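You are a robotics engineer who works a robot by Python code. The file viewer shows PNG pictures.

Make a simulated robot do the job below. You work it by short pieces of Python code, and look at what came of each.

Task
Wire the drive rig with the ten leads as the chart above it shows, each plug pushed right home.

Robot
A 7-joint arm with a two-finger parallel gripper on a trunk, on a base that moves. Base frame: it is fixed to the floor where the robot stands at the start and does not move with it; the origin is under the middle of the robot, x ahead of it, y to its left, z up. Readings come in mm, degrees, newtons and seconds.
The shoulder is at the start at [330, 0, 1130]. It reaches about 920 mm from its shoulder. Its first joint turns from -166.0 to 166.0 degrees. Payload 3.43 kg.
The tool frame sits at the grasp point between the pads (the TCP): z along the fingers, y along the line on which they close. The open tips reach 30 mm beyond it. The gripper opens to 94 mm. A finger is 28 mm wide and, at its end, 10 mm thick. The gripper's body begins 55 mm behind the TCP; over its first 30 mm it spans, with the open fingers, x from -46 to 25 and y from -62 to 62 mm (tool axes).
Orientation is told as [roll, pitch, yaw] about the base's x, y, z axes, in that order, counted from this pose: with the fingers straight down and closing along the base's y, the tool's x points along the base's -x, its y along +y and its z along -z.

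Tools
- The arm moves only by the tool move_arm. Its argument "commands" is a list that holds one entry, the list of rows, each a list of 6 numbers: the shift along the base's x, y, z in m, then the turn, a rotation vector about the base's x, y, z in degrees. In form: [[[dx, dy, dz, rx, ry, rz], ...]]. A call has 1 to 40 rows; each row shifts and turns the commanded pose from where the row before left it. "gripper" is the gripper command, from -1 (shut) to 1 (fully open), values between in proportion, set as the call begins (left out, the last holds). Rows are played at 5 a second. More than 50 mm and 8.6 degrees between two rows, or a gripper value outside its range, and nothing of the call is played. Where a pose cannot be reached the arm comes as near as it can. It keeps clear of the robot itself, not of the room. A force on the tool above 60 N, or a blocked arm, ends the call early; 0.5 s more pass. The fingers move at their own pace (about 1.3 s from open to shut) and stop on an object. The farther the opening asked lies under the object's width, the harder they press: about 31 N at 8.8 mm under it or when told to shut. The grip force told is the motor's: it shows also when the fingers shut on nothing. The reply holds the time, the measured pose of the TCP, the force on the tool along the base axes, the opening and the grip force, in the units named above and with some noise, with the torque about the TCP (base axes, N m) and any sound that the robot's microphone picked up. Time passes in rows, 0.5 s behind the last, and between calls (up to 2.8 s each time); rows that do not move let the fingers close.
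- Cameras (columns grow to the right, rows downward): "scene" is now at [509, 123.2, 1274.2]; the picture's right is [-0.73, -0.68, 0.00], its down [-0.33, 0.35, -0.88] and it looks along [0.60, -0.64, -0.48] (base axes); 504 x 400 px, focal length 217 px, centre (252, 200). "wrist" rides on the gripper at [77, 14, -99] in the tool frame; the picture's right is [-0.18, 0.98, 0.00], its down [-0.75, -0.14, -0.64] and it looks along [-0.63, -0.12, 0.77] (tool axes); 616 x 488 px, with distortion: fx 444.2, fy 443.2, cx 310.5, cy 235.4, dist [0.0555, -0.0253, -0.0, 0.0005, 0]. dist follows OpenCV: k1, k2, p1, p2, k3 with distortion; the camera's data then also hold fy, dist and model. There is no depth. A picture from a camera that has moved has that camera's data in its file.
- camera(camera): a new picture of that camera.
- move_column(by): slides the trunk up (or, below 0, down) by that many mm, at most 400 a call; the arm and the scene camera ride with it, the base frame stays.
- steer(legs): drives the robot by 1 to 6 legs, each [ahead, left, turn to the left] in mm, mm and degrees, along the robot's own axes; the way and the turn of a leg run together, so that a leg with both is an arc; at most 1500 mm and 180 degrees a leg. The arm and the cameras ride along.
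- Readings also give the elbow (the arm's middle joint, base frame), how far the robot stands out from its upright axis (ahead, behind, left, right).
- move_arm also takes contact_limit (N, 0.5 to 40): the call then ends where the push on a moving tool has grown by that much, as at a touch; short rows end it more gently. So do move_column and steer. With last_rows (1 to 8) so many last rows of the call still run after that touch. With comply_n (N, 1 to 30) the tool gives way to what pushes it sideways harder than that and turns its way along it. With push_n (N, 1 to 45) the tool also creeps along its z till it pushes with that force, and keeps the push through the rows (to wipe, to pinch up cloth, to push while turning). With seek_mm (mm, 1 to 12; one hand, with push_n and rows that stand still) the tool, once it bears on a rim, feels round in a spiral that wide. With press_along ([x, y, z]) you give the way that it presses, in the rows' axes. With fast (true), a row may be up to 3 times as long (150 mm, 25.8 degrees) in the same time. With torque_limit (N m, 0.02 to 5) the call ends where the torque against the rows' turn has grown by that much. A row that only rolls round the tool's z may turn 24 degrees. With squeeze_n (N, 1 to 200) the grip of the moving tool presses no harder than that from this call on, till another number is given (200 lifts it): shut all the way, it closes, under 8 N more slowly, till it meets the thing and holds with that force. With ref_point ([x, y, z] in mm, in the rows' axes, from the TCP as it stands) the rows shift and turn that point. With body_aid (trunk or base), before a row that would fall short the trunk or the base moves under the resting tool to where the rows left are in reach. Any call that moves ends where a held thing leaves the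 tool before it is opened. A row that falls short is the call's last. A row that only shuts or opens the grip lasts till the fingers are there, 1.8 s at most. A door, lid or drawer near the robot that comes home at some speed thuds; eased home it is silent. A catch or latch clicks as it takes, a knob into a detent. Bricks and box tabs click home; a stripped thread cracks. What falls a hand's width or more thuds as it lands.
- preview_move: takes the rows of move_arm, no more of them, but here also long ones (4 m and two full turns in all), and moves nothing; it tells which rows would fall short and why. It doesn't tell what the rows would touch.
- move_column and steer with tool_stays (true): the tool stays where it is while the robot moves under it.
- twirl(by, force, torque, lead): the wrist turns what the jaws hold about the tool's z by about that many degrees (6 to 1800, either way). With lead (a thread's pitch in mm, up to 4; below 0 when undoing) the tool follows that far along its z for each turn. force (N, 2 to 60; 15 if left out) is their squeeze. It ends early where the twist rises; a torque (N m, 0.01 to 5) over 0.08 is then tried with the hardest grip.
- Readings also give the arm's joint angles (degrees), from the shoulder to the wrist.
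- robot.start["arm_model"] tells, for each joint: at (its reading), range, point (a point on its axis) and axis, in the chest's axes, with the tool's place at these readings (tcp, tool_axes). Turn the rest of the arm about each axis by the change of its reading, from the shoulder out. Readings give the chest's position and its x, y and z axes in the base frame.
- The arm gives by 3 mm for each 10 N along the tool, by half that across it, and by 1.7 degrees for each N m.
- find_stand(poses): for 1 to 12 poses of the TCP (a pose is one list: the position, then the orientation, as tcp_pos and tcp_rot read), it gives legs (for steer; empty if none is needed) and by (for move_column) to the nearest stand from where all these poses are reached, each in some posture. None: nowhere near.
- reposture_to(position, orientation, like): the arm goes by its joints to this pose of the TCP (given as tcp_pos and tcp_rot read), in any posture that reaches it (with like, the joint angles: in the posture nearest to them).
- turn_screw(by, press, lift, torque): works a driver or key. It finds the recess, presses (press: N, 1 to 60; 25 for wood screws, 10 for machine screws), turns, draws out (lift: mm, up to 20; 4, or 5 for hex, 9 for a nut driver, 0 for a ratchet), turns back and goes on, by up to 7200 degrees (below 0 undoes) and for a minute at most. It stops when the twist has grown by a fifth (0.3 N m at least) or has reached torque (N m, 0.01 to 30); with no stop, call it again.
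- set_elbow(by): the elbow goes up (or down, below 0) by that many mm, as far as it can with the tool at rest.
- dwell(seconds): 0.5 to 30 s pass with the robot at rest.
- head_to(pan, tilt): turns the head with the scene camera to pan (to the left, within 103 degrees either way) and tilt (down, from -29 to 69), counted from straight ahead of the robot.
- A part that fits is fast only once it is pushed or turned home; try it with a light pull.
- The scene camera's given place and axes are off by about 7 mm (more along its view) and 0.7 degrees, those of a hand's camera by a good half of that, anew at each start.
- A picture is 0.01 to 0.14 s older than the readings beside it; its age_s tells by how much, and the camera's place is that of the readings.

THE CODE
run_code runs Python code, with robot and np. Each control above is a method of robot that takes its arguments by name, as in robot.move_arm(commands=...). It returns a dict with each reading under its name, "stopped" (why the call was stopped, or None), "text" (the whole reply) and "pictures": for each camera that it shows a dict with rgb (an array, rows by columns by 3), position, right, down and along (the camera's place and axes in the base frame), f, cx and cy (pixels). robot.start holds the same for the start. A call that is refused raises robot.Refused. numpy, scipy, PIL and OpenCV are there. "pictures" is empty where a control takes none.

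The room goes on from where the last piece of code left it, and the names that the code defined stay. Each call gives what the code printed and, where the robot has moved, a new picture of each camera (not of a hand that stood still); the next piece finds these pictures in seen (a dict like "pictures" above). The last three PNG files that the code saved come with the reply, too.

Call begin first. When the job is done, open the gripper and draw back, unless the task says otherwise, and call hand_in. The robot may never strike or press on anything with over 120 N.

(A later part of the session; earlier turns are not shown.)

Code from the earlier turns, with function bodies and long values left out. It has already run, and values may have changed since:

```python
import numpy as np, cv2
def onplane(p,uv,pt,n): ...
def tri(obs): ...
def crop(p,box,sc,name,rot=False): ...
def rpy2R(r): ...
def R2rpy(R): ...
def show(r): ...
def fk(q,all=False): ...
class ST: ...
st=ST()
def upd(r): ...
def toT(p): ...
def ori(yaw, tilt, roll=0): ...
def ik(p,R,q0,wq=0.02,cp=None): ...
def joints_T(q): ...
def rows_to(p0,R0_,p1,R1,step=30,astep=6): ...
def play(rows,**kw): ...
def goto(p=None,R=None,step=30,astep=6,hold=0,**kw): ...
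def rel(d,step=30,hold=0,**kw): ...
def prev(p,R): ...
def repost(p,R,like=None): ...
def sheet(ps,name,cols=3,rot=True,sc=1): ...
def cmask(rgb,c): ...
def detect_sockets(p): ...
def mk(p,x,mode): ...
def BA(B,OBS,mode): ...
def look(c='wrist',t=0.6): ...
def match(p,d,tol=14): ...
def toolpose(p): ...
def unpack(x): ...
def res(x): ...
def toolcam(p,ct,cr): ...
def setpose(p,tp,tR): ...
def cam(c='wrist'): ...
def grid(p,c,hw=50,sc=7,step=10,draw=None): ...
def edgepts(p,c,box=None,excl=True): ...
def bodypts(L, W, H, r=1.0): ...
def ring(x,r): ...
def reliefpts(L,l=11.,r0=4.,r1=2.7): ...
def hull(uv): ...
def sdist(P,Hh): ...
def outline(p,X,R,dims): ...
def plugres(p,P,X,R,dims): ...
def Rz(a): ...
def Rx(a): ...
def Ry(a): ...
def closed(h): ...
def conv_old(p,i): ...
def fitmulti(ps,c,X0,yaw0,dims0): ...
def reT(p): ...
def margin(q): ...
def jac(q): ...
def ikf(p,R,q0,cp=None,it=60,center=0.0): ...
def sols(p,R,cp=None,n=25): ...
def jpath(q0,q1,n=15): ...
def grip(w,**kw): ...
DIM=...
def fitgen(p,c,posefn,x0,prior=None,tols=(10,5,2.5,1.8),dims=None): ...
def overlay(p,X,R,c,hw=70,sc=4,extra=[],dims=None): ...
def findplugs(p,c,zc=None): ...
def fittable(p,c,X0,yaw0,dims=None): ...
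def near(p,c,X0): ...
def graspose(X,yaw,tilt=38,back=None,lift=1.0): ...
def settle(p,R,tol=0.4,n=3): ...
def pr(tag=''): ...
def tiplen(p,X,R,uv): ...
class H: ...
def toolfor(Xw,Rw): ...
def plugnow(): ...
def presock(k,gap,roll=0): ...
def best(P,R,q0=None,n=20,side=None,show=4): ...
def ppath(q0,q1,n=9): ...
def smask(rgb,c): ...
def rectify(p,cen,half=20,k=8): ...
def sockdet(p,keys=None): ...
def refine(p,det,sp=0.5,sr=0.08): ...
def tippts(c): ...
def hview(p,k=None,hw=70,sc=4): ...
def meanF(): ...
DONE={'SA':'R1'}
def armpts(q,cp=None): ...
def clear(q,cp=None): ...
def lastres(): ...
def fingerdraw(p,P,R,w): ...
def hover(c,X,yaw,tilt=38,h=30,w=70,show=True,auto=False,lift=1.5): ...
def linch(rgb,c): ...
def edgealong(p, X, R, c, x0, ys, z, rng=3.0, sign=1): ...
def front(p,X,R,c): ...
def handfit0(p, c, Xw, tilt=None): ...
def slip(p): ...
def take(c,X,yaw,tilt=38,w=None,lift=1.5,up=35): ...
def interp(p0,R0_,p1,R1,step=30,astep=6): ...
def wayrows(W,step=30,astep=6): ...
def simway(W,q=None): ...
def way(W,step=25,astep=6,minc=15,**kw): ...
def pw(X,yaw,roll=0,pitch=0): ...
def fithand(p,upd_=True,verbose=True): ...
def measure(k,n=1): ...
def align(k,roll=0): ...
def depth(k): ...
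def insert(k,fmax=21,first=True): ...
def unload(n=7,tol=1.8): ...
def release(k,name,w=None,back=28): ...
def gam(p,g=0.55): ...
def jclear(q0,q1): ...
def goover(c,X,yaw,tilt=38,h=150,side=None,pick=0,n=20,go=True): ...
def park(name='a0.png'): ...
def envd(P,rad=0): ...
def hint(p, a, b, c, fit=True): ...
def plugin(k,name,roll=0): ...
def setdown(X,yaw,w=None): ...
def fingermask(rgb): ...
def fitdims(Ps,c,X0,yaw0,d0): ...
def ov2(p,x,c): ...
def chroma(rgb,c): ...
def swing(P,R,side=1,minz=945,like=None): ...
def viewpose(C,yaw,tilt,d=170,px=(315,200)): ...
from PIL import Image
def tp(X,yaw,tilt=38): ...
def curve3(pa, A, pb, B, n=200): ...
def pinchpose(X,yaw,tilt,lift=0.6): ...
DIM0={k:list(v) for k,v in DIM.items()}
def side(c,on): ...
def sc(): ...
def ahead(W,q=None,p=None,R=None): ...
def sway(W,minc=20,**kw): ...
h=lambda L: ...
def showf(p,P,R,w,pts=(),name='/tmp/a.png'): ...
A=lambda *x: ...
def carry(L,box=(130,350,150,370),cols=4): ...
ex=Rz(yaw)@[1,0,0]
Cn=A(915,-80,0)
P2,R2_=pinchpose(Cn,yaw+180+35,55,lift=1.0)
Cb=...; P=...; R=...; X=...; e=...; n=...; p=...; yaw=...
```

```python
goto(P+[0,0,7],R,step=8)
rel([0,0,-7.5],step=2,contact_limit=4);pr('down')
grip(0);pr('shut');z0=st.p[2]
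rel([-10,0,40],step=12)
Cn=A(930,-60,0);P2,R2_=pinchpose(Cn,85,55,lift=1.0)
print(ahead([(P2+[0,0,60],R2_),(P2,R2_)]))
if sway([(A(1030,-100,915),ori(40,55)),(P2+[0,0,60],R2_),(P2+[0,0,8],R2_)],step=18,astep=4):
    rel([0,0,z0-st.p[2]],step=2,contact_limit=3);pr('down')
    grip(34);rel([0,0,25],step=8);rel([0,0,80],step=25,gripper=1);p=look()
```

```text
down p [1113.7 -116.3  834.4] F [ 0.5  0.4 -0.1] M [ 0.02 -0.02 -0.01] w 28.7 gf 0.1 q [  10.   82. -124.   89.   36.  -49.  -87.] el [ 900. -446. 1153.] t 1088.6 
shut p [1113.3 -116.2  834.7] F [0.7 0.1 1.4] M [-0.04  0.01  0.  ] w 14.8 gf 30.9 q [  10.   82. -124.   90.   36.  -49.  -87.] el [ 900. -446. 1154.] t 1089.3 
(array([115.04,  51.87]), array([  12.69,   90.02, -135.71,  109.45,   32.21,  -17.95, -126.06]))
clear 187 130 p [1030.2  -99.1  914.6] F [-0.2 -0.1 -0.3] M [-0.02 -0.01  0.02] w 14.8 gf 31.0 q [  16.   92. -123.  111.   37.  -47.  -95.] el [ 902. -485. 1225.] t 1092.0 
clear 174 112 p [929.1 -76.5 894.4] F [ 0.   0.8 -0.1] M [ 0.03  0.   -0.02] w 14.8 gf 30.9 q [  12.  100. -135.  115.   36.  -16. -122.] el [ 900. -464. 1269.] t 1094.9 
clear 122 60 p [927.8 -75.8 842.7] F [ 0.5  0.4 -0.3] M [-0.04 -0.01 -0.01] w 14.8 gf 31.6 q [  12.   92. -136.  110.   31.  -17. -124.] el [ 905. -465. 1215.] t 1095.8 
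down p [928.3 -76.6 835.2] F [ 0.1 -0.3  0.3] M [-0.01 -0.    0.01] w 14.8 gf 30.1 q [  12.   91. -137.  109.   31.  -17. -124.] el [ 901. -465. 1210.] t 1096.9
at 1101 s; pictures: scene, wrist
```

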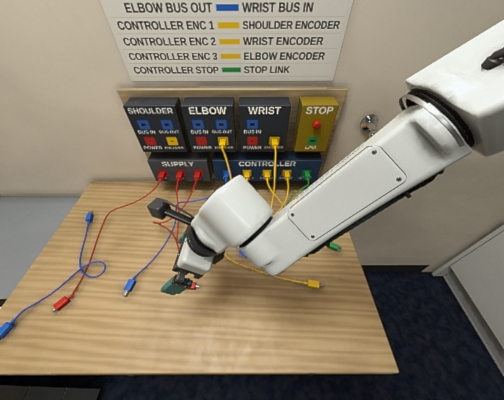

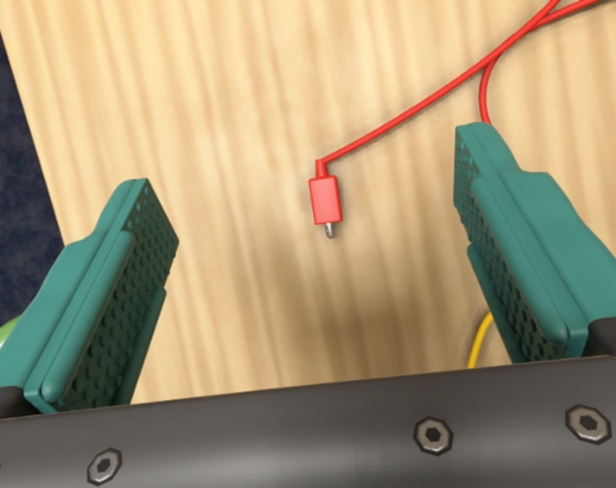

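```python
X,yaw=hint(p,(324,177),(328,220),'r')
Pg,Rg=graspose(X,yaw,40)[:2]
W=[(A(930,-80,990),ori(50,55)),(A(930,-70,1000),ori(-20,55)),(Pg+[0,0,130],Rg)]
print(ahead(W+[(Pg,Rg)]))
if sway(W): r_=hover('r',X,yaw,40,h=35,w=44)
```

```text
hint [927.9 -78.3 806.8] -98.1 24.1
fit [927.9 -78.7 806.8] -95.4 0.53 184
(array([101.82,  31.87]), array([ -47.08,   69.71, -110.51,   19.98,   88.8 , -111.8 ,  -15.62]))
clear 265 209 p [928.7 -79.5 992.9] F [-0.3 -0.6 -0.5] M [-0.02 -0.02  0.  ] w 94.2 gf 0.1 q [  15.  105. -120.  130.   40.  -49.  -90.] el [ 894. -478. 1307.] t 1102.5 
clear 293 216 p [930.2 -69.7 997.1] F [ 0.  -0.6  1. ] M [-0.01  0.04  0.01] w 94.2 gf 0.0 q [  -5.   99. -111.  117.   68.  -96.  -36.] el [ 896. -349. 1273.] t 1105.3 
clear 249 162 p [929.6 -44.4 963.1] F [-0.1  0.5  0.6] M [0.04 0.04 0.02] w 94.2 gf 0.0 q [ -34.   94. -123.   58.  114. -114.    2.] el [ 823. -182. 1223.] t 1108.3 
plug [928.  -79.6 806.8] -94.7 0.42 256
at 1111 s; pictures: scene, wrist, a0.png
```

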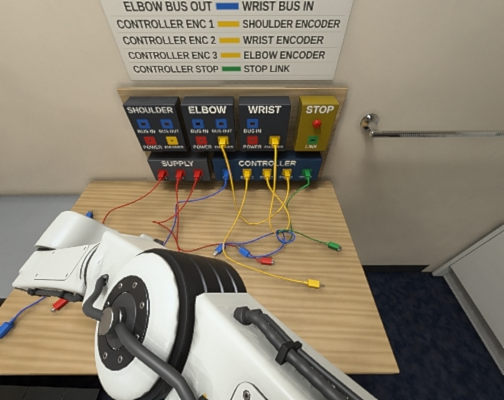

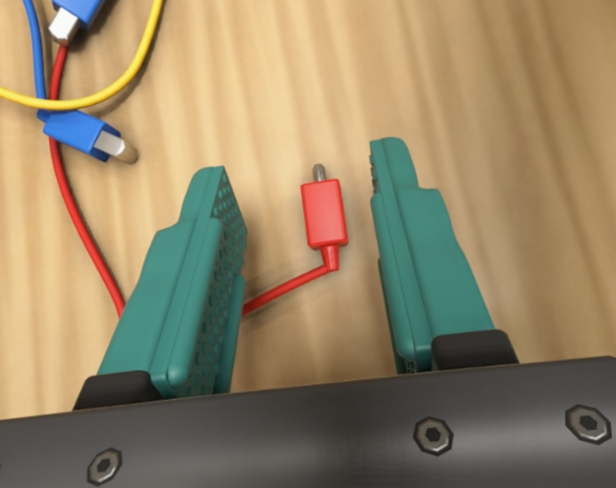

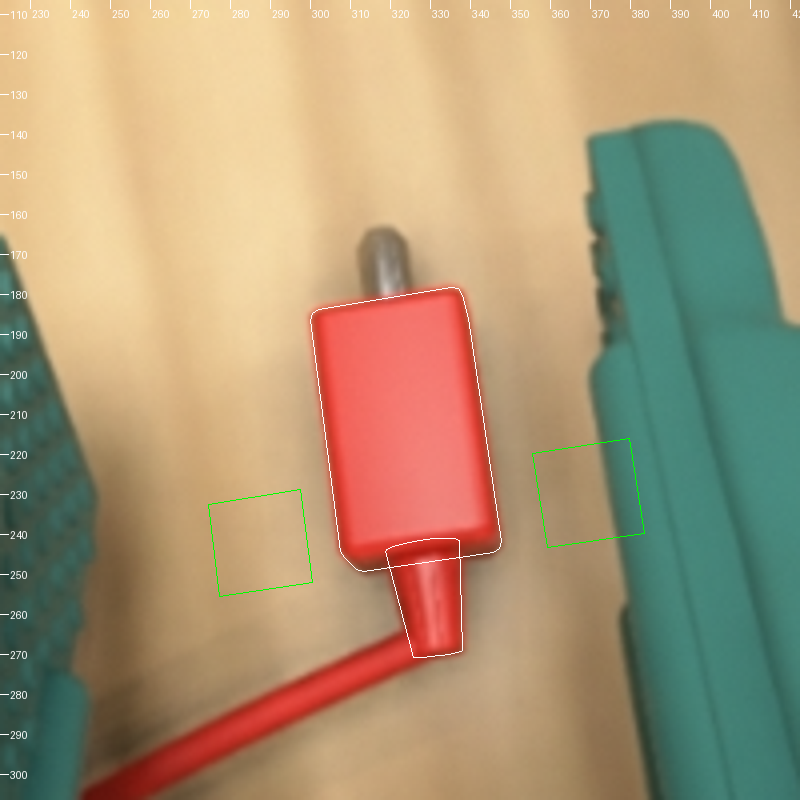

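```python
def width(): return st.r[[k for k in st.r if 'open' in k or 'width' in k][0]]
_,X,yaw=H.last
Pg,Rg=graspose(X,yaw,42)[:2];print(prev(Pg,Rg))
r_=take('r',X,yaw,42);print(H.X.round(1),width())
if 13<width()<17:
    carry([([940,-85,920],-85),([1010,-120,1030],-45),([1100,-190,1035],-10),([1190,-218,1008],0)])
```

```text
every row is in reach
plug [927.7 -79.8 806.8] -94.8 0.39 243
down p [930.  -46.6 833. ] F [-0.2 -0.2 -0.2] M [-0.    0.03 -0.01] w 24.8 gf 0.0 q [ -42.   76. -124.   36.  104. -107.   -8.] el [ 775. -155. 1118.] t 1114.7 
shut p [930.8 -46.2 831.7] F [0.6 0.  0.2] M [ 0.01 -0.01  0.02] w 15.0 gf 30.9 q [ -42.   76. -124.   35.  104. -107.   -9.] el [ 774. -155. 1119.] t 1116.8 
in hand [ 3.76 -0.35 41.93] edge 93
slip 0.0 [ 3.8 -0.4 41.9] 15.0
clear 235 146 p [935.2 -51.5 943.8] F [ 0.3  0.4 -0.7] M [ 0.02 -0.02 -0.01] w 15.0 gf 31.0 q [ -31.   94. -124.   67.  107. -108.   -2.] el [ 835. -198. 1234.] t 1119.9 
clear 309 236 p [ 986.6  -95.  1057.3] F [0.5 0.4 0.2] M [-0.    0.01 -0.02] w 15.0 gf 31.0 q [ -15.  112. -122.  103.   87.  -99.  -25.] el [ 865. -294. 1350.] t 1122.1 
clear 275 186 p [1064.8 -184.4 1057.9] F [-0.6 -0.2 -0.2] M [-0.01  0.01 -0.01] w 15.0 gf 31.2 q [  15.  107. -117.  120.   48.  -83.  -53.] el [ 890. -474. 1327.] t 1123.9 
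clear 185 94 p [1157.6 -219.2 1034.2] F [-0.3 -0.4 -1.2] M [ 0.03 -0.04  0.01] w 15.0 gf 30.8 q [  20.  104. -121.  107.   40.  -63.  -68.] el [ 889. -510. 1307.] t 1125.9
at 1126 s; pictures: scene, wrist, a0.png, a.png
```

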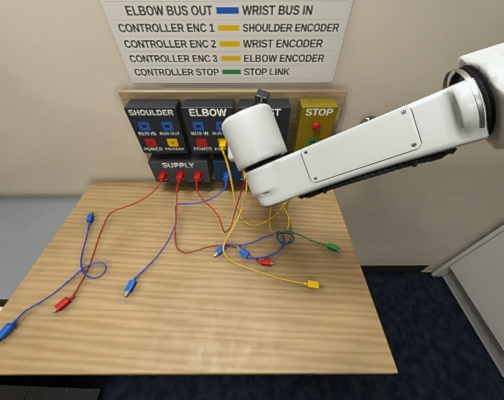

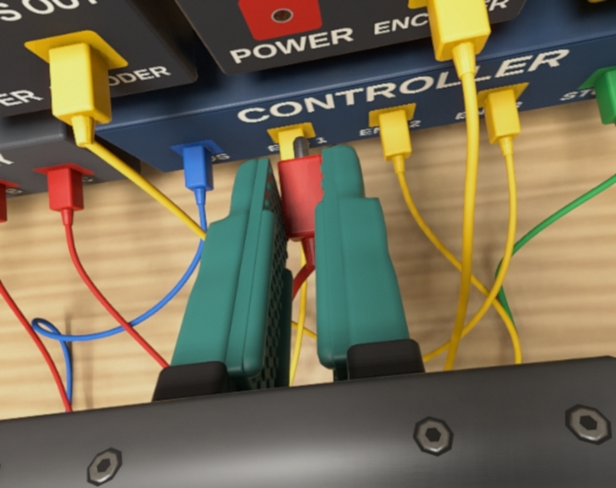

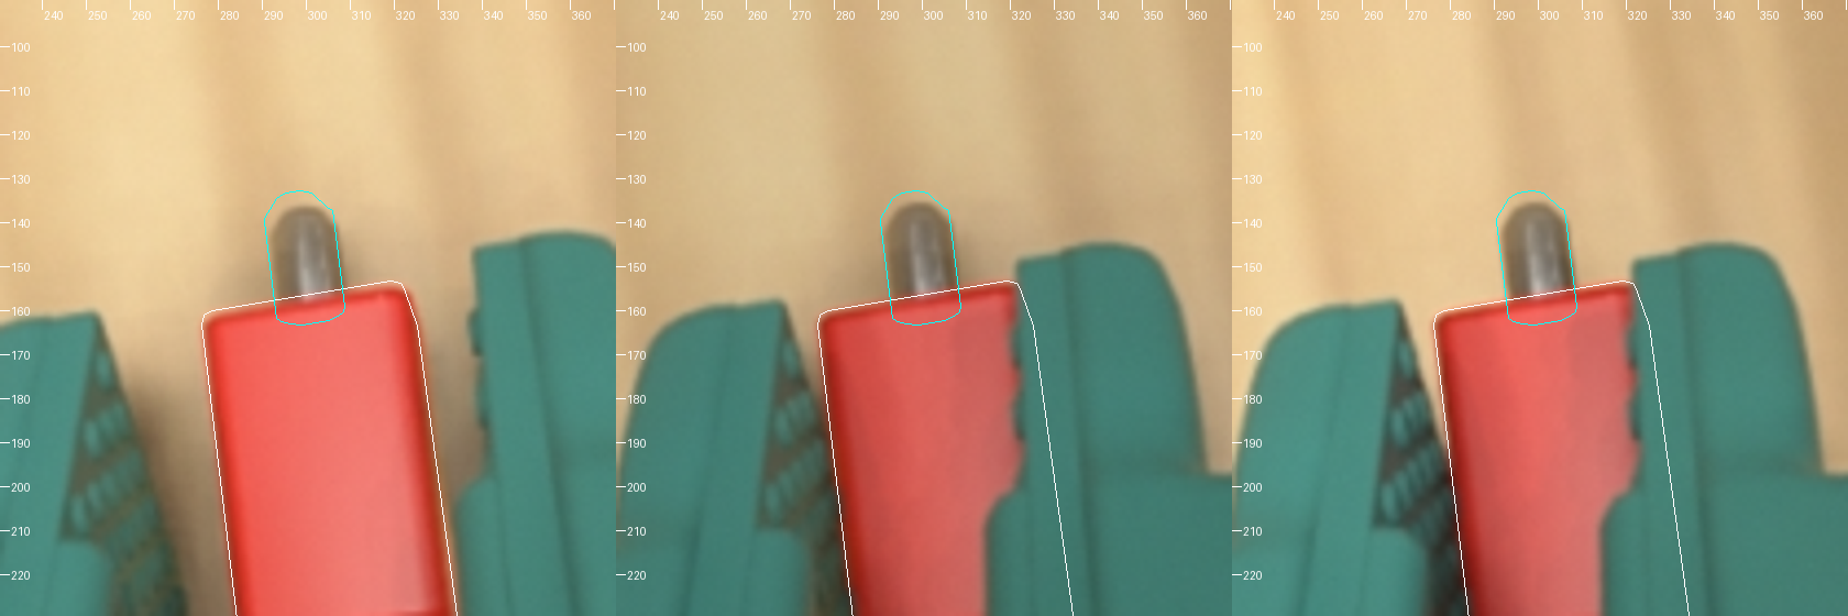

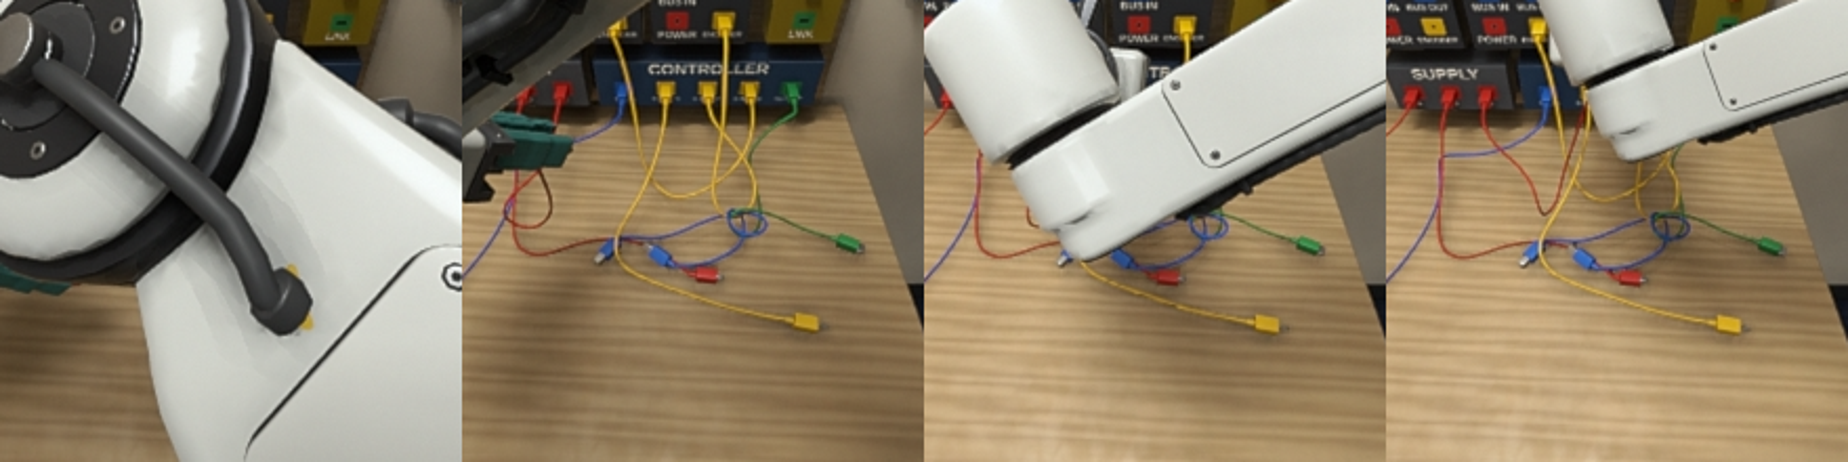

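```python
ok=plugin('WP','R3');print(ok,DONE)
```

```text
clear 148 59 p [1196.1 -219.3 1028.3] F [-0.3  0.3 -0.4] M [-0.01 -0.03 -0.04] w 15.0 gf 31.0 q [  18.  102. -122.   99.   41.  -58.  -73.] el [ 894. -497. 1292.] t 1127.5 
slip 0.05 seen {'WP': [-0.7, -1.3]} corr [0.46 0.84 0.22] tip-sock [-10.17   0.21  -0.19] ypr [ 0.3  0.1 -0. ]
slip 0.05 seen {'WP': [-0.8, 1.5], 'WI': [-0.8, 0.9]} corr [-0.59  0.67  0.04] tip-sock [-5.6   1.21 -0.74] ypr [ 0.2  0.1 -0. ]
slip 0.05 seen {'WP': [0.2, -1.7], 'WI': [0.2, -1.2]} corr [ 0.56 -0.03  0.26] tip-sock [-3.88 -0.75  1.87] ypr [-0.3  0.1  0. ]
clear [143.  56.] [-0.43  0.09 -0.46]
aligned False
False {'SA': 'R1', 'CB': 'B1', 'SC': 'R3', 'SB': 'R2', 'CS': 'G', 'E2': 'Y1', 'E3': 'Y3', 'WE': 'Y1', 'EE': 'Y3', 'E1': 'Y2'}
at 1131 s; pictures: scene, wrist, a0.png
```

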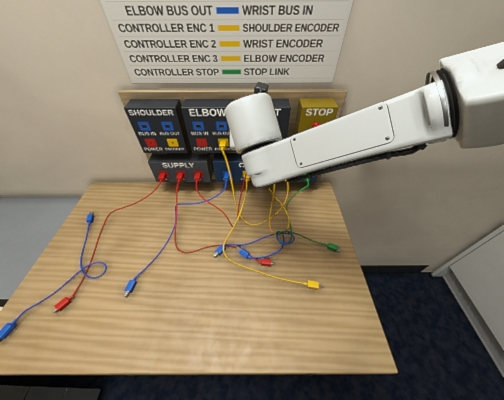

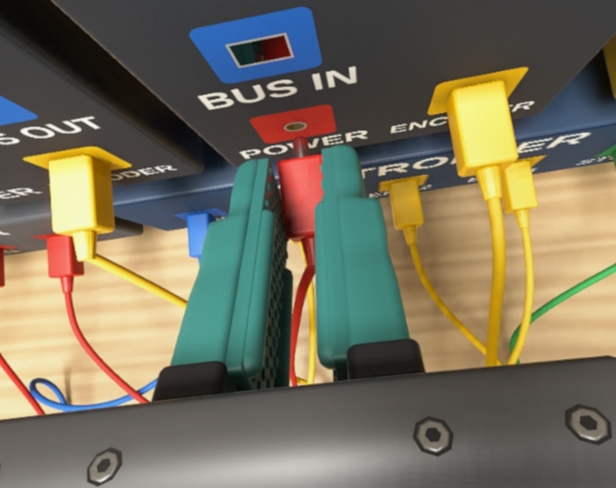

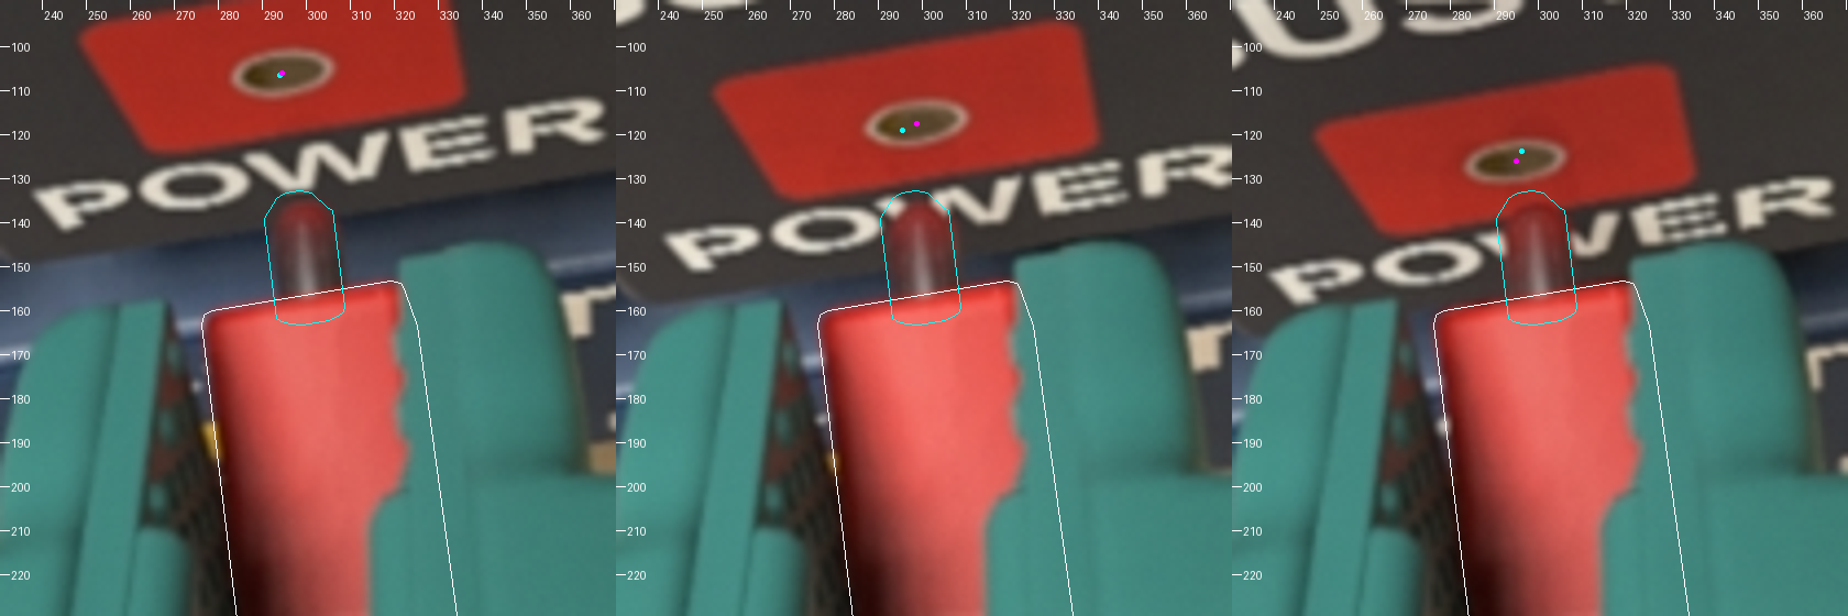

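```python
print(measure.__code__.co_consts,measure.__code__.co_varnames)
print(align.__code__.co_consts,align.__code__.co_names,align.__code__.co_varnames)
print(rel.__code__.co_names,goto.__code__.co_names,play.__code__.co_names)
r_=[measure('WP') for i in range(3)];print([type(x) for x in r_[0]] if isinstance(r_[0],tuple) else type(r_[0]))
```

```text
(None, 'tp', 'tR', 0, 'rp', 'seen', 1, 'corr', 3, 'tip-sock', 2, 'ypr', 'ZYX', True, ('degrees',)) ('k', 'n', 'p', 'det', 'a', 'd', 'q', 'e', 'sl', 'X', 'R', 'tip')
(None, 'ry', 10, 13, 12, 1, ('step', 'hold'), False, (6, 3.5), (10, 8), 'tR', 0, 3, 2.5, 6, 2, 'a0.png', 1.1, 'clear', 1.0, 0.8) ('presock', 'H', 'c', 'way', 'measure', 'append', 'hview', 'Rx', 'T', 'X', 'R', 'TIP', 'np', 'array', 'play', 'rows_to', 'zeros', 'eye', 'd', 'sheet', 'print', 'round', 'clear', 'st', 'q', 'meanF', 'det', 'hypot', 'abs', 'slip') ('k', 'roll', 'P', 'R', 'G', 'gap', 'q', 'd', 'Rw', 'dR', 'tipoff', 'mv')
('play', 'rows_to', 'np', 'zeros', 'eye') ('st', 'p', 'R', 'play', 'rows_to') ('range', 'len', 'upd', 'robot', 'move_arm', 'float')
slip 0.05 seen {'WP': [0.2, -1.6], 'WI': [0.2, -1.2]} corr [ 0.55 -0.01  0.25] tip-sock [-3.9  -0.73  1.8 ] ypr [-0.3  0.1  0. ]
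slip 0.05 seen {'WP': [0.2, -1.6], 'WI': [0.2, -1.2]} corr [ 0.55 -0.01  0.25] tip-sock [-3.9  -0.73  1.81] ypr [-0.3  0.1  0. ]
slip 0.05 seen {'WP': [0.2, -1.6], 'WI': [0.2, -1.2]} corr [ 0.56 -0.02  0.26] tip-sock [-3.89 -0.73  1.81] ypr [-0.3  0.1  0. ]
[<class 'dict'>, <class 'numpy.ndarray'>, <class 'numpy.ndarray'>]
at 1133 s; pictures: scene, wrist
```

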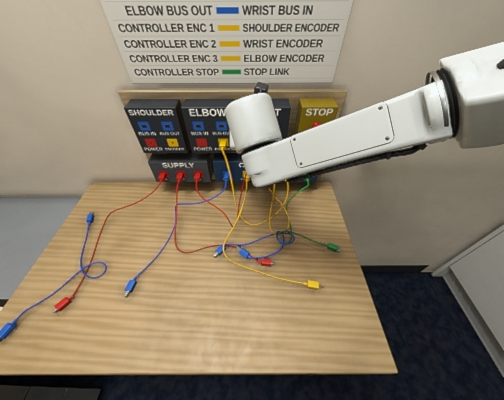

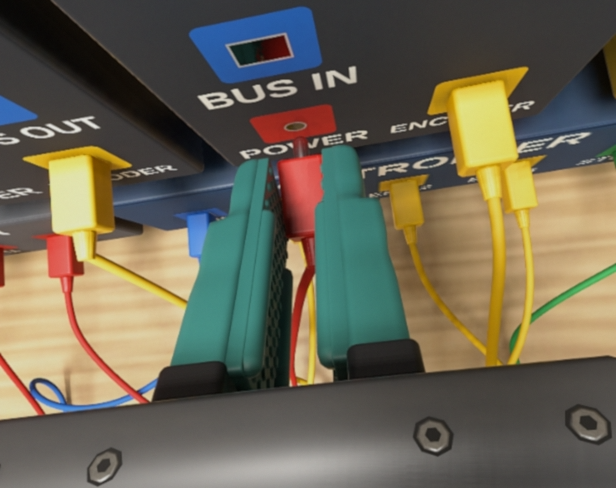

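```python
def nudge(k,tol=(0.7,1.0),n=4):
    for i in range(n):
        p,d,_=measure(k)
        if abs(d[1])<tol[0] and abs(d[2])<tol[1]: return True
        rel([0,-0.7*d[1],-0.7*d[2]],hold=1)
    return False
def plugin(k,name,roll=0):
    ok=align(k,roll)
    if not ok: ok=nudge(k)
    print('aligned',ok)
    if ok:
        res_=insert(k);print(res_)
        if res_=='home': release(k,name);return True
    return False
print(r_[0][1])
if nudge('WP'):
    res_=insert('WP');print(res_)
    if res_=='home': release('WP','R3')
```

```text
[-3.9  -0.73  1.8 ]
slip 0.05 seen {'WP': [0.2, -1.6], 'WI': [0.2, -1.2]} corr [ 0.56 -0.01  0.25] tip-sock [-3.89 -0.73  1.81] ypr [-0.3  0.1  0. ]
slip 0.05 seen {'WP': [0.0, -1.7], 'WI': [-0.0, -1.3]} corr [0.53 0.15 0.39] tip-sock [-3.68  0.28  0.25] ypr [-0.4  0.1  0. ]
   [0.6 1.3 0.1] [ 0.2 -0.4 -0.3]  
   [ 0.9  0.8 -0. ] [-1.   0.   0.1]  
   [1.3 0.5 0.2] [-3.3 -0.3  0.5]  
   [ 2.5  0.9 -0.2] [-7.2 -1.1  1.6]  
rim
at 1139 s; pictures: scene, wrist
```

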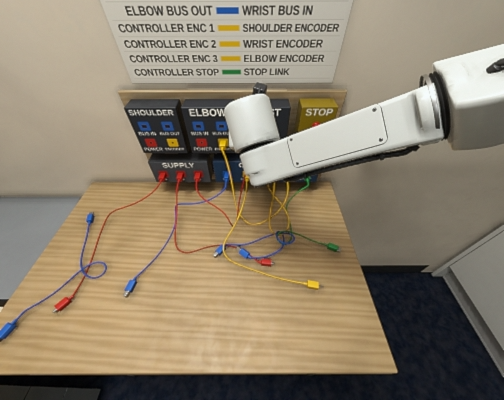

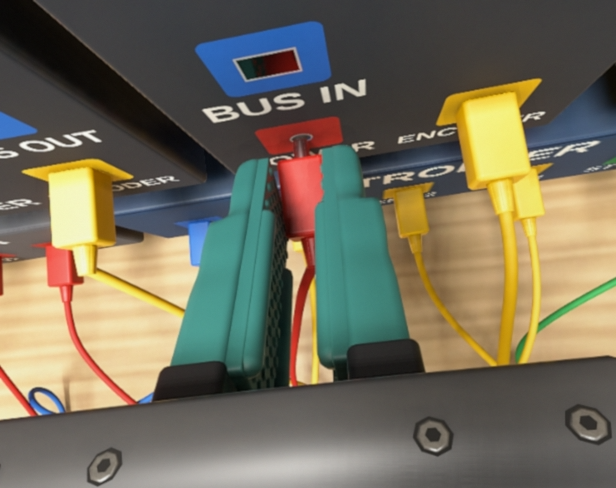

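```python
p,d,_=measure('WP');print(meanF())
sheet([hview(p,'WP',45,9)],'/tmp/a.png',cols=1,rot=False)
crop(p,(260,105,345,175),11,'/tmp/b.png')
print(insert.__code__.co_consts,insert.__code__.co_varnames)
```

```text
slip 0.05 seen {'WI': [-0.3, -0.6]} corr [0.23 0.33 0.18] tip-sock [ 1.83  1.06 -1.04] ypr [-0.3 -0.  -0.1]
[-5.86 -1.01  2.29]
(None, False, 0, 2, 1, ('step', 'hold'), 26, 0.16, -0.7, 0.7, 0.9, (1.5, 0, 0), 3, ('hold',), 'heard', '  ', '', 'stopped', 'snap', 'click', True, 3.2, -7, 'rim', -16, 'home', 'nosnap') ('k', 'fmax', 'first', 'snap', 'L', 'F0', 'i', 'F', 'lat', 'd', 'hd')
at 1139 s; pictures: scene, wrist, a.png, b.png
```

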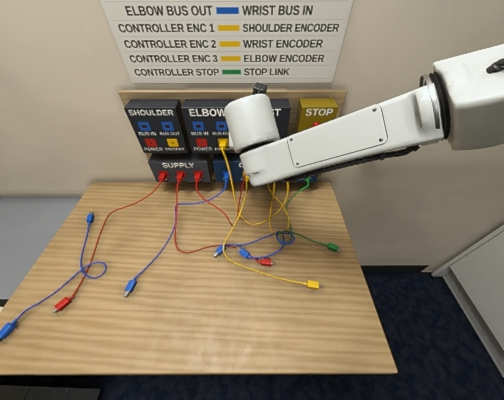

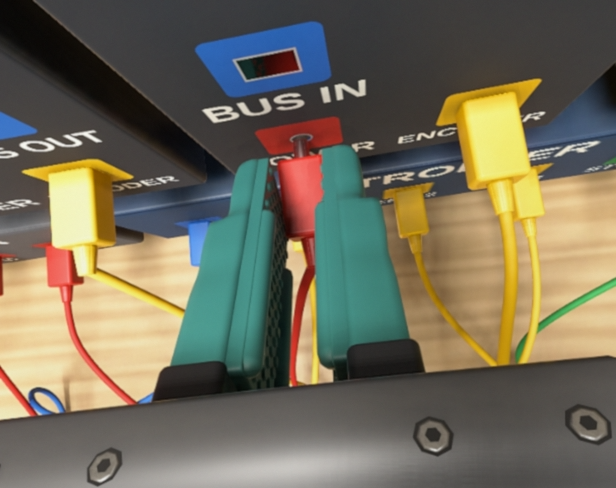

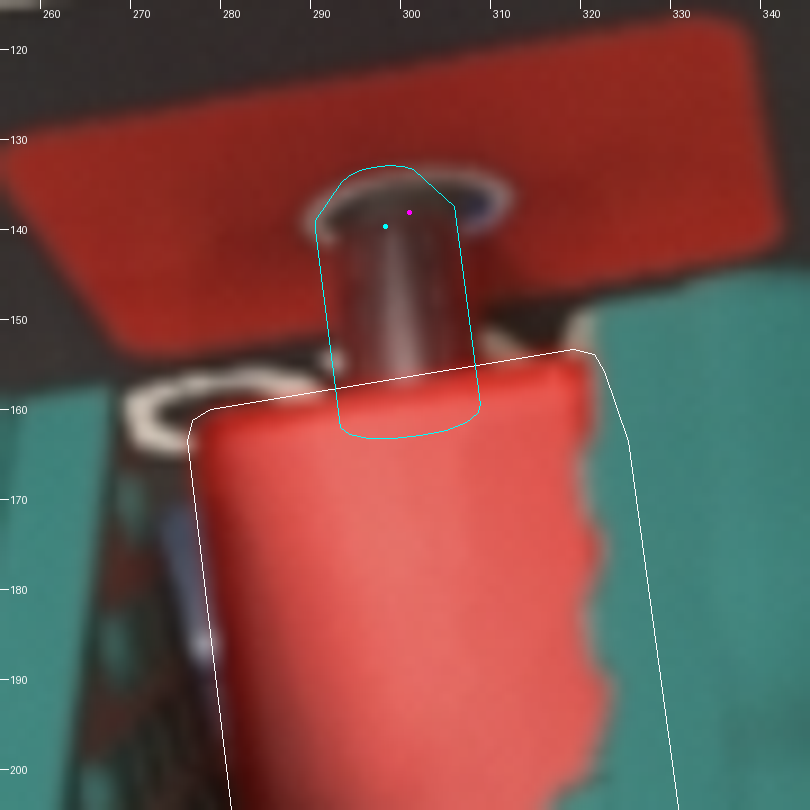

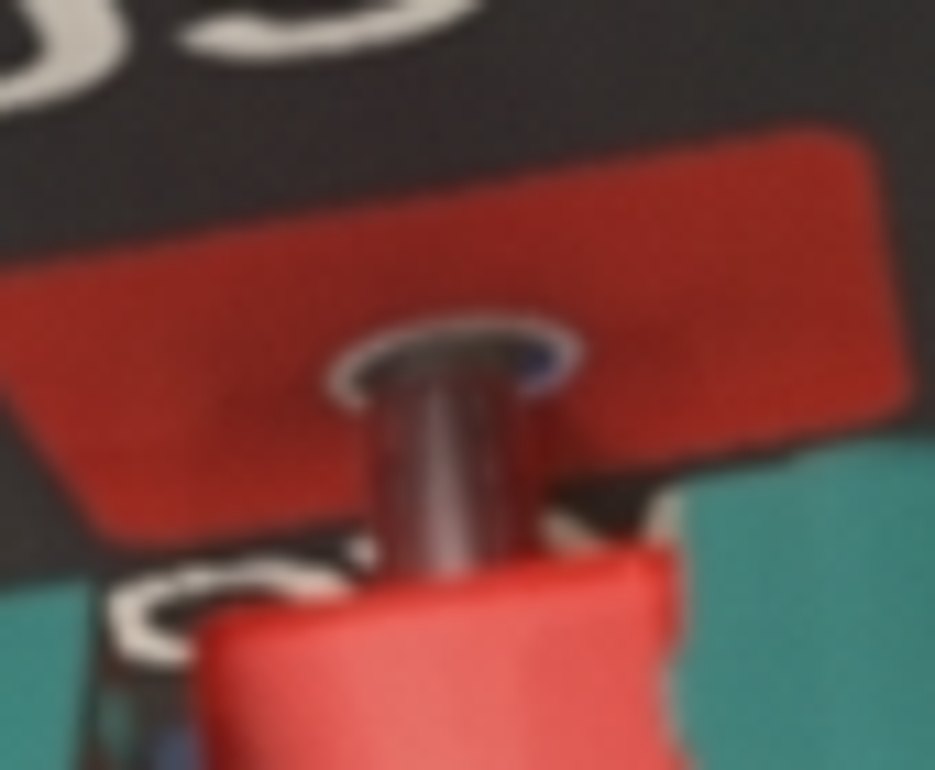

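```python
rel([0,-0.6,0.9],hold=2);print(meanF())
res_=insert('WP',first=False);print(res_)
if res_=='home': release('WP','R3')
```

```text
[-5.05 -0.08  1.69]
   [ 3.1  0.8 -0.4] [-5.3 -0.5  1.5]  
   [ 3.5 -0.5 -0.7] [-7.3 -1.8  3. ]  
   [ 3.7 -0.6 -0.7] [-8.3 -1.   1.3]  
   [ 5.5  0.8 -0.3] [-11.2  -0.6   1.8]  
   [8.  0.7 0.3] [-9.1 -0.2 -0.4]  
   [9.2 0.6 0.8] [-8.8  0.2 -0.5] snap 
   [9.6 0.7 0.9] [-10.6  -0.1  -0. ]  
   [9.6 0.5 0.8] [-15.5  -1.2   0.6]  
   [10.9  0.   0.1] [-18.3  -2.    0.8]  
home
unloaded [-0.7  0.9 -1. ]
slip 0.05 seen {'WI': [-0.3, -2.4]} corr [0.98 0.59 0.33] tip-sock [9.83 0.16 0.59] ypr [-0.2  0.1 -0.1]
body front to plate 0.53
 p [1199.6 -218.  1051.3] F [-0.5  0.   0.5] M [ 0.01 -0.03  0.03] w 27.1 gf 0.0 q [  18.  104. -120.   99.   45.  -58.  -74.] el [ 890. -500. 1308.] t 1156.3
at 1156 s; pictures: scene, wrist, a1.png
```

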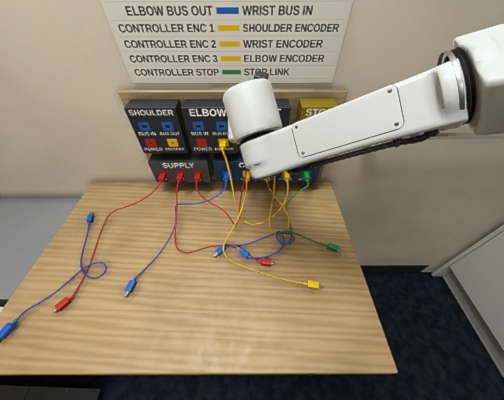

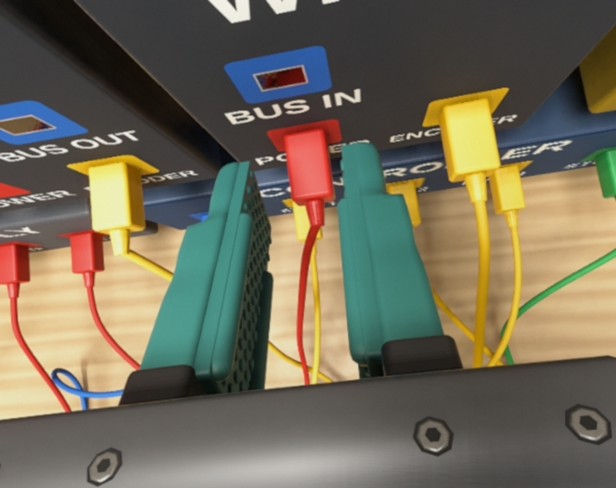

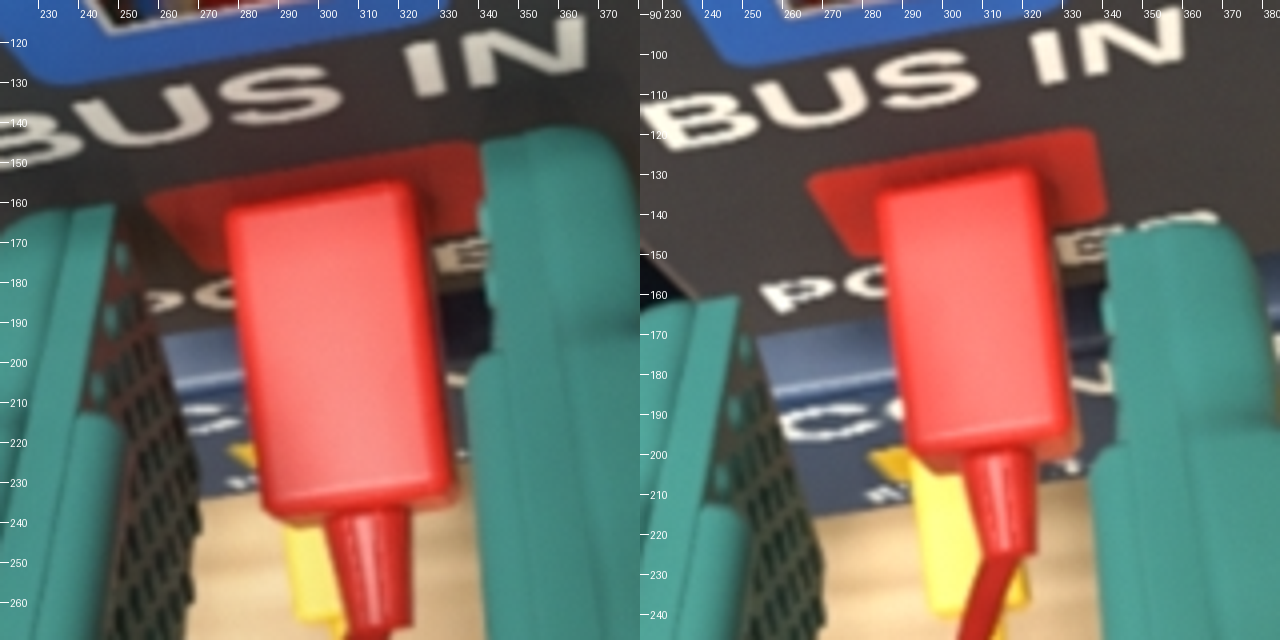

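```python
sway([(st.p+[-60,0,45],st.R)],gripper=1)
P,R=viewpose(A(1235,-383,1035),-35,15,200,px=(315,170));print(P.round())
ps=[]
if sway([(A(1100,-300,1085),ori(-20,25)),(P,R)],hold=1): ps.append(look())
P,R=viewpose(A(1235,-383,1035),0,28,190,px=(315,170));print(P.round())
if sway([(P,R)],hold=1): ps.append(look())
pS=ps
sheet(ps,'/tmp/a.png',cols=2,rot=False,sc=1.5)
P,R=viewpose(A(1035,-430,810),-60,65,260,px=(315,190));print(P.round())
if sway([(A(1060,-390,1060),ori(-20,45)),(P,R)],hold=1): p=look()
```

```text
clear 230 135 p [1140.2 -218.4 1098.4] F [-0.5 -0.3 -0.5] M [0. 0. 0.] w 93.6 gf 0.1 q [  24.  109. -113.  113.   47.  -67.  -72.] el [ 874. -525. 1340.] t 1157.6 
[1177. -342. 1079.]
clear 265 163 p [1098.  -299.9 1084.7] F [0.7 0.5 0.3] M [-0.03  0.01 -0.01] w 93.6 gf 0.1 q [  26.  106. -121.  123.   32.  -94.  -48.] el [ 876. -541. 1319.] t 1158.9 
clear 169 62 p [1177.5 -342.3 1077.8] F [-0.7  0.4  0.2] M [-0.01 -0.03 -0.03] w 93.6 gf 0.0 q [  19.  102. -127.  103.   31.  -99.  -47.] el [ 891. -505. 1285.] t 1160.2 
[1181. -382. 1085.]
clear 202 103 p [1180.4 -381.1 1084.2] F [0.3 0.9 0.8] M [-0.    0.01 -0.05] w 93.6 gf 0.1 q [  43.  105. -121.  113.   16.  -56.  -66.] el [ 823. -643. 1307.] t 1162.8 
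[1032. -439.  950.]
clear 268 175 p [1059.2 -392.1 1060.4] F [ 0.6 -0.8 -0.5] M [ 0.01  0.01 -0.02] w 93.6 gf 0.2 q [  44.  107. -114.  132.   43.  -80.  -59.] el [ 815. -644. 1330.] t 1165.1 
clear 173 141 p [1035.6 -437.3  951.1] F [ 0.5  0.4 -0.2] M [ 0.    0.02 -0.01] w 93.6 gf 0.0 q [  43.   94. -113.  120.   65.  -88.  -38.] el [ 828. -645. 1249.] t 1167.2
at 1168 s; pictures: scene, wrist, a.png
```

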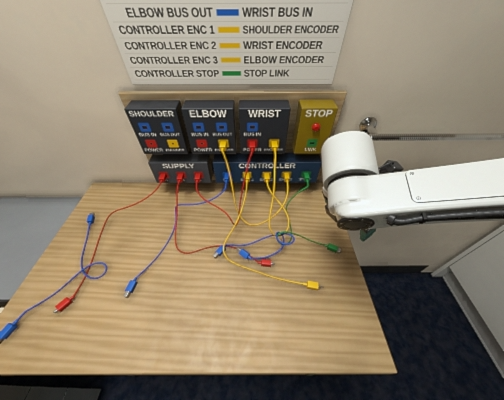

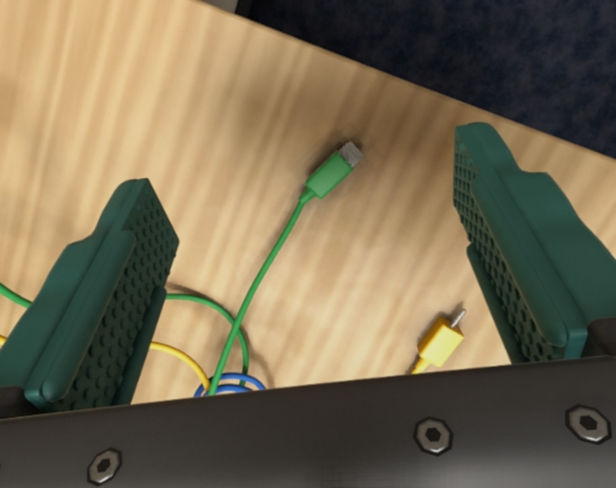

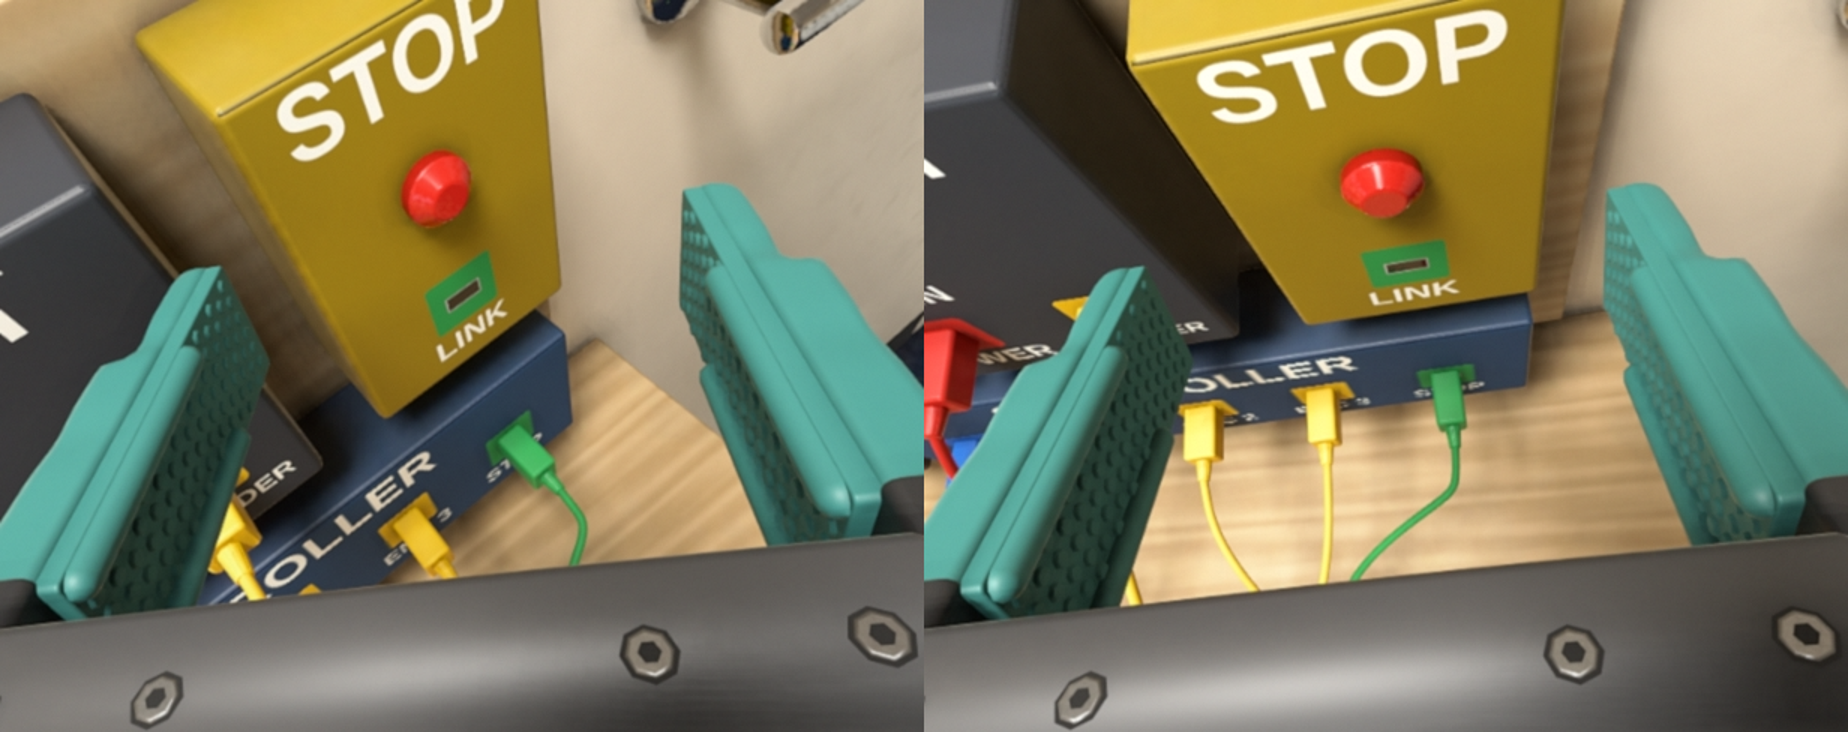

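```python
print(tri([(pS[0],A(443,199)/1.5),(pS[1],A(461,199)/1.5)]))
print(onplane(pS[1],A([1341-924,187],[1423-924,178])/1.5,A(1240,0,0),A(1,0,0)))
DIM0['g'][2]=13.0
for on in (False,True):
    side('g',on);X,yaw=hint(p,(312,190),(345,160),'g')
crop(p,(290,130,380,215),9,'/tmp/a.png')
```

```text
(array([1241.78, -382.9 , 1051.44]), [1.6944916585717438, 1.8329011423390957])
[[1240.   -373.54 1060.94]
 [1240.   -393.95 1058.77]]
hint [1027.5 -451.1  807.8] -117.0 25.6
fit [1029.  -451.   807.8] -113.7 0.41 139
hint [1027.6 -451.4  808.9] -117.0 25.4
fit [1028.  -450.6  808.9] -115.6 0.28 202
at 1168 s; pictures: a.png
```

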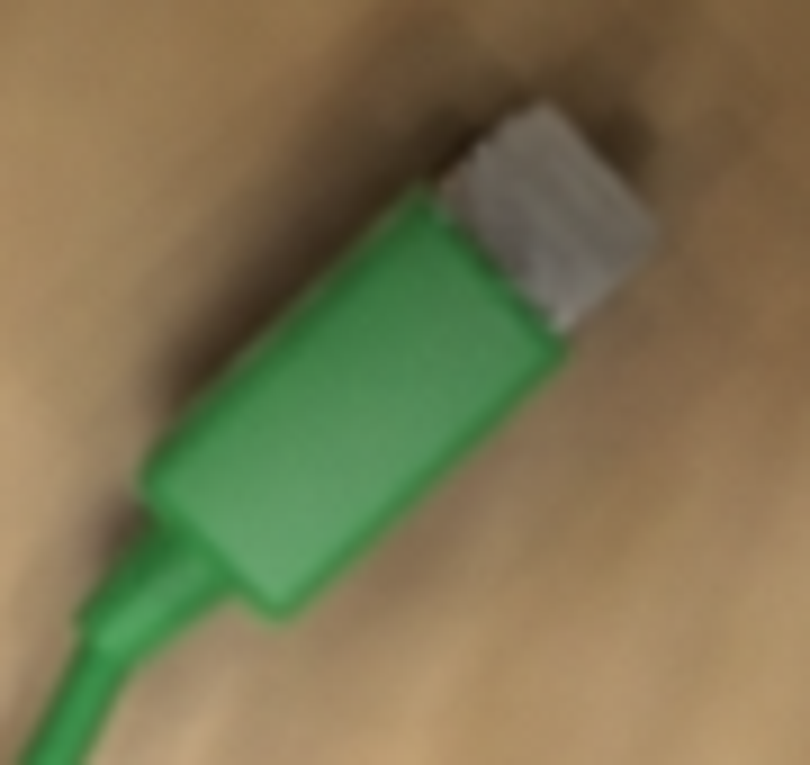

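```python
def turn(c,X,yaw,Cn,yawn,tilt=72,rev=False,via=[],up=35,w=None):
    # pick the plug steeply and lay it at Cn (middle of its body) with heading yawn
    w=DIM[c][1]+12 if w is None else w;o=180 if rev else 0
    def pose(X,yaw): return pinchpose(X-(Rz(yaw)@[1,0,0])*(17 if rev else 10),yaw+o,tilt,lift=1.2)
    P,R=pose(X,yaw)
    if not sway([(P+[0,0,80],R),(P+[0,0,28],R)],gripper=(w+14)/47-1,hold=1): return
    p=look();X2,y2,e,n=fittable(p,c,X,yaw);print('fit',X2.round(1),round(y2,1),round(e,2),n)
    if e<1 and np.linalg.norm(X2-X)<6: X,yaw=X2,y2
    P,R=pose(X,yaw);showf(p,P,R,w,[X],'/tmp/b.png')
    goto(P+[0,0,16],R,step=8,gripper=w/47-1,hold=3)
    rel([0,0,-16.3],step=2.5,contact_limit=4);pr('down')
    if st.p[2]>P[2]+4: print('BLOCKED');return
    grip(0);pr('shut');z0=st.p[2]
    if width()<DIM[c][1]-3: print('MISSED');return
    rel([0,0,up],step=10)
    P2,R2=pose(A(Cn[0],Cn[1],0)+(Rz(yawn)@[1,0,0])*13,yawn)
    if not sway(via+[(P2+[0,0,up],R2),(P2+[0,0,8],R2)],step=15,astep=5): return
    rel([0,0,z0-st.p[2]],step=2,contact_limit=3);pr('down')
    grip(w+8);rel([0,0,25],step=8);rel([0,0,70],step=25,gripper=1);return look()
p=turn('g',X,yaw,(1045,-425),-25,up=20)
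```

```text
clear 101 106 p [1036.8 -432.9  914.5] F [-0.8  1.   0.1] M [-0.01  0.03  0.03] w 38.4 gf 0.1 q [  40.   85. -105.  104.   82.  -94.    2.] el [ 840. -628. 1192.] t 1170.3 
clear 102 93 p [1033.6 -434.8  863.8] F [0.2 0.5 0. ] M [ 0.02 -0.05  0.  ] w 38.4 gf 0.1 q [  39.   81. -109.  101.   77.  -91.    1.] el [ 840. -620. 1162.] t 1171.3 
fit [1028.6 -451.2  808.9] -115.4 0.66 232
down p [1038.1 -433.5  832.5] F [-0.8 -0.5  1.9] M [ 0.04 -0.    0.01] w 24.6 gf 0.0 q [  38.   78. -111.   97.   75.  -89.   -1.] el [ 843. -607. 1142.] t 1174.8 
shut p [1038.5 -433.5  832.4] F [ 0.8 -1.   0.6] M [-0.02 -0.01  0.01] w 13.0 gf 30.9 q [  38.   78. -111.   97.   75.  -89.   -1.] el [ 843. -607. 1142.] t 1175.8 
clear 177 91 p [1040.4 -423.7  854. ] F [ 0.5 -0.1 -0.7] M [0.06 0.05 0.02] w 13.0 gf 31.4 q [  44.   90. -125.  116.   53.  -64.  -69.] el [ 824. -654. 1214.] t 1181.0 
clear 165 79 p [1041.1 -422.7  843.3] F [ 0.1 -0.2 -0.6] M [-0.   -0.02  0.  ] w 13.0 gf 30.9 q [  44.   88. -126.  114.   52.  -63.  -69.] el [ 824. -651. 1202.] t 1181.5 
down p [1038.7 -421.8  833.3] F [-0.7 -0.1  1.1] M [ 0.05 -0.    0.01] w 13.0 gf 30.5 q [  44.   87. -127.  113.   51.  -63.  -69.] el [ 824. -650. 1195.] t 1183.5 STOP:stopped in row 6: the force on the tool changed by as much as was asked; the commanded pos
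at 1188 s; pictures: scene, wrist, b.png
```

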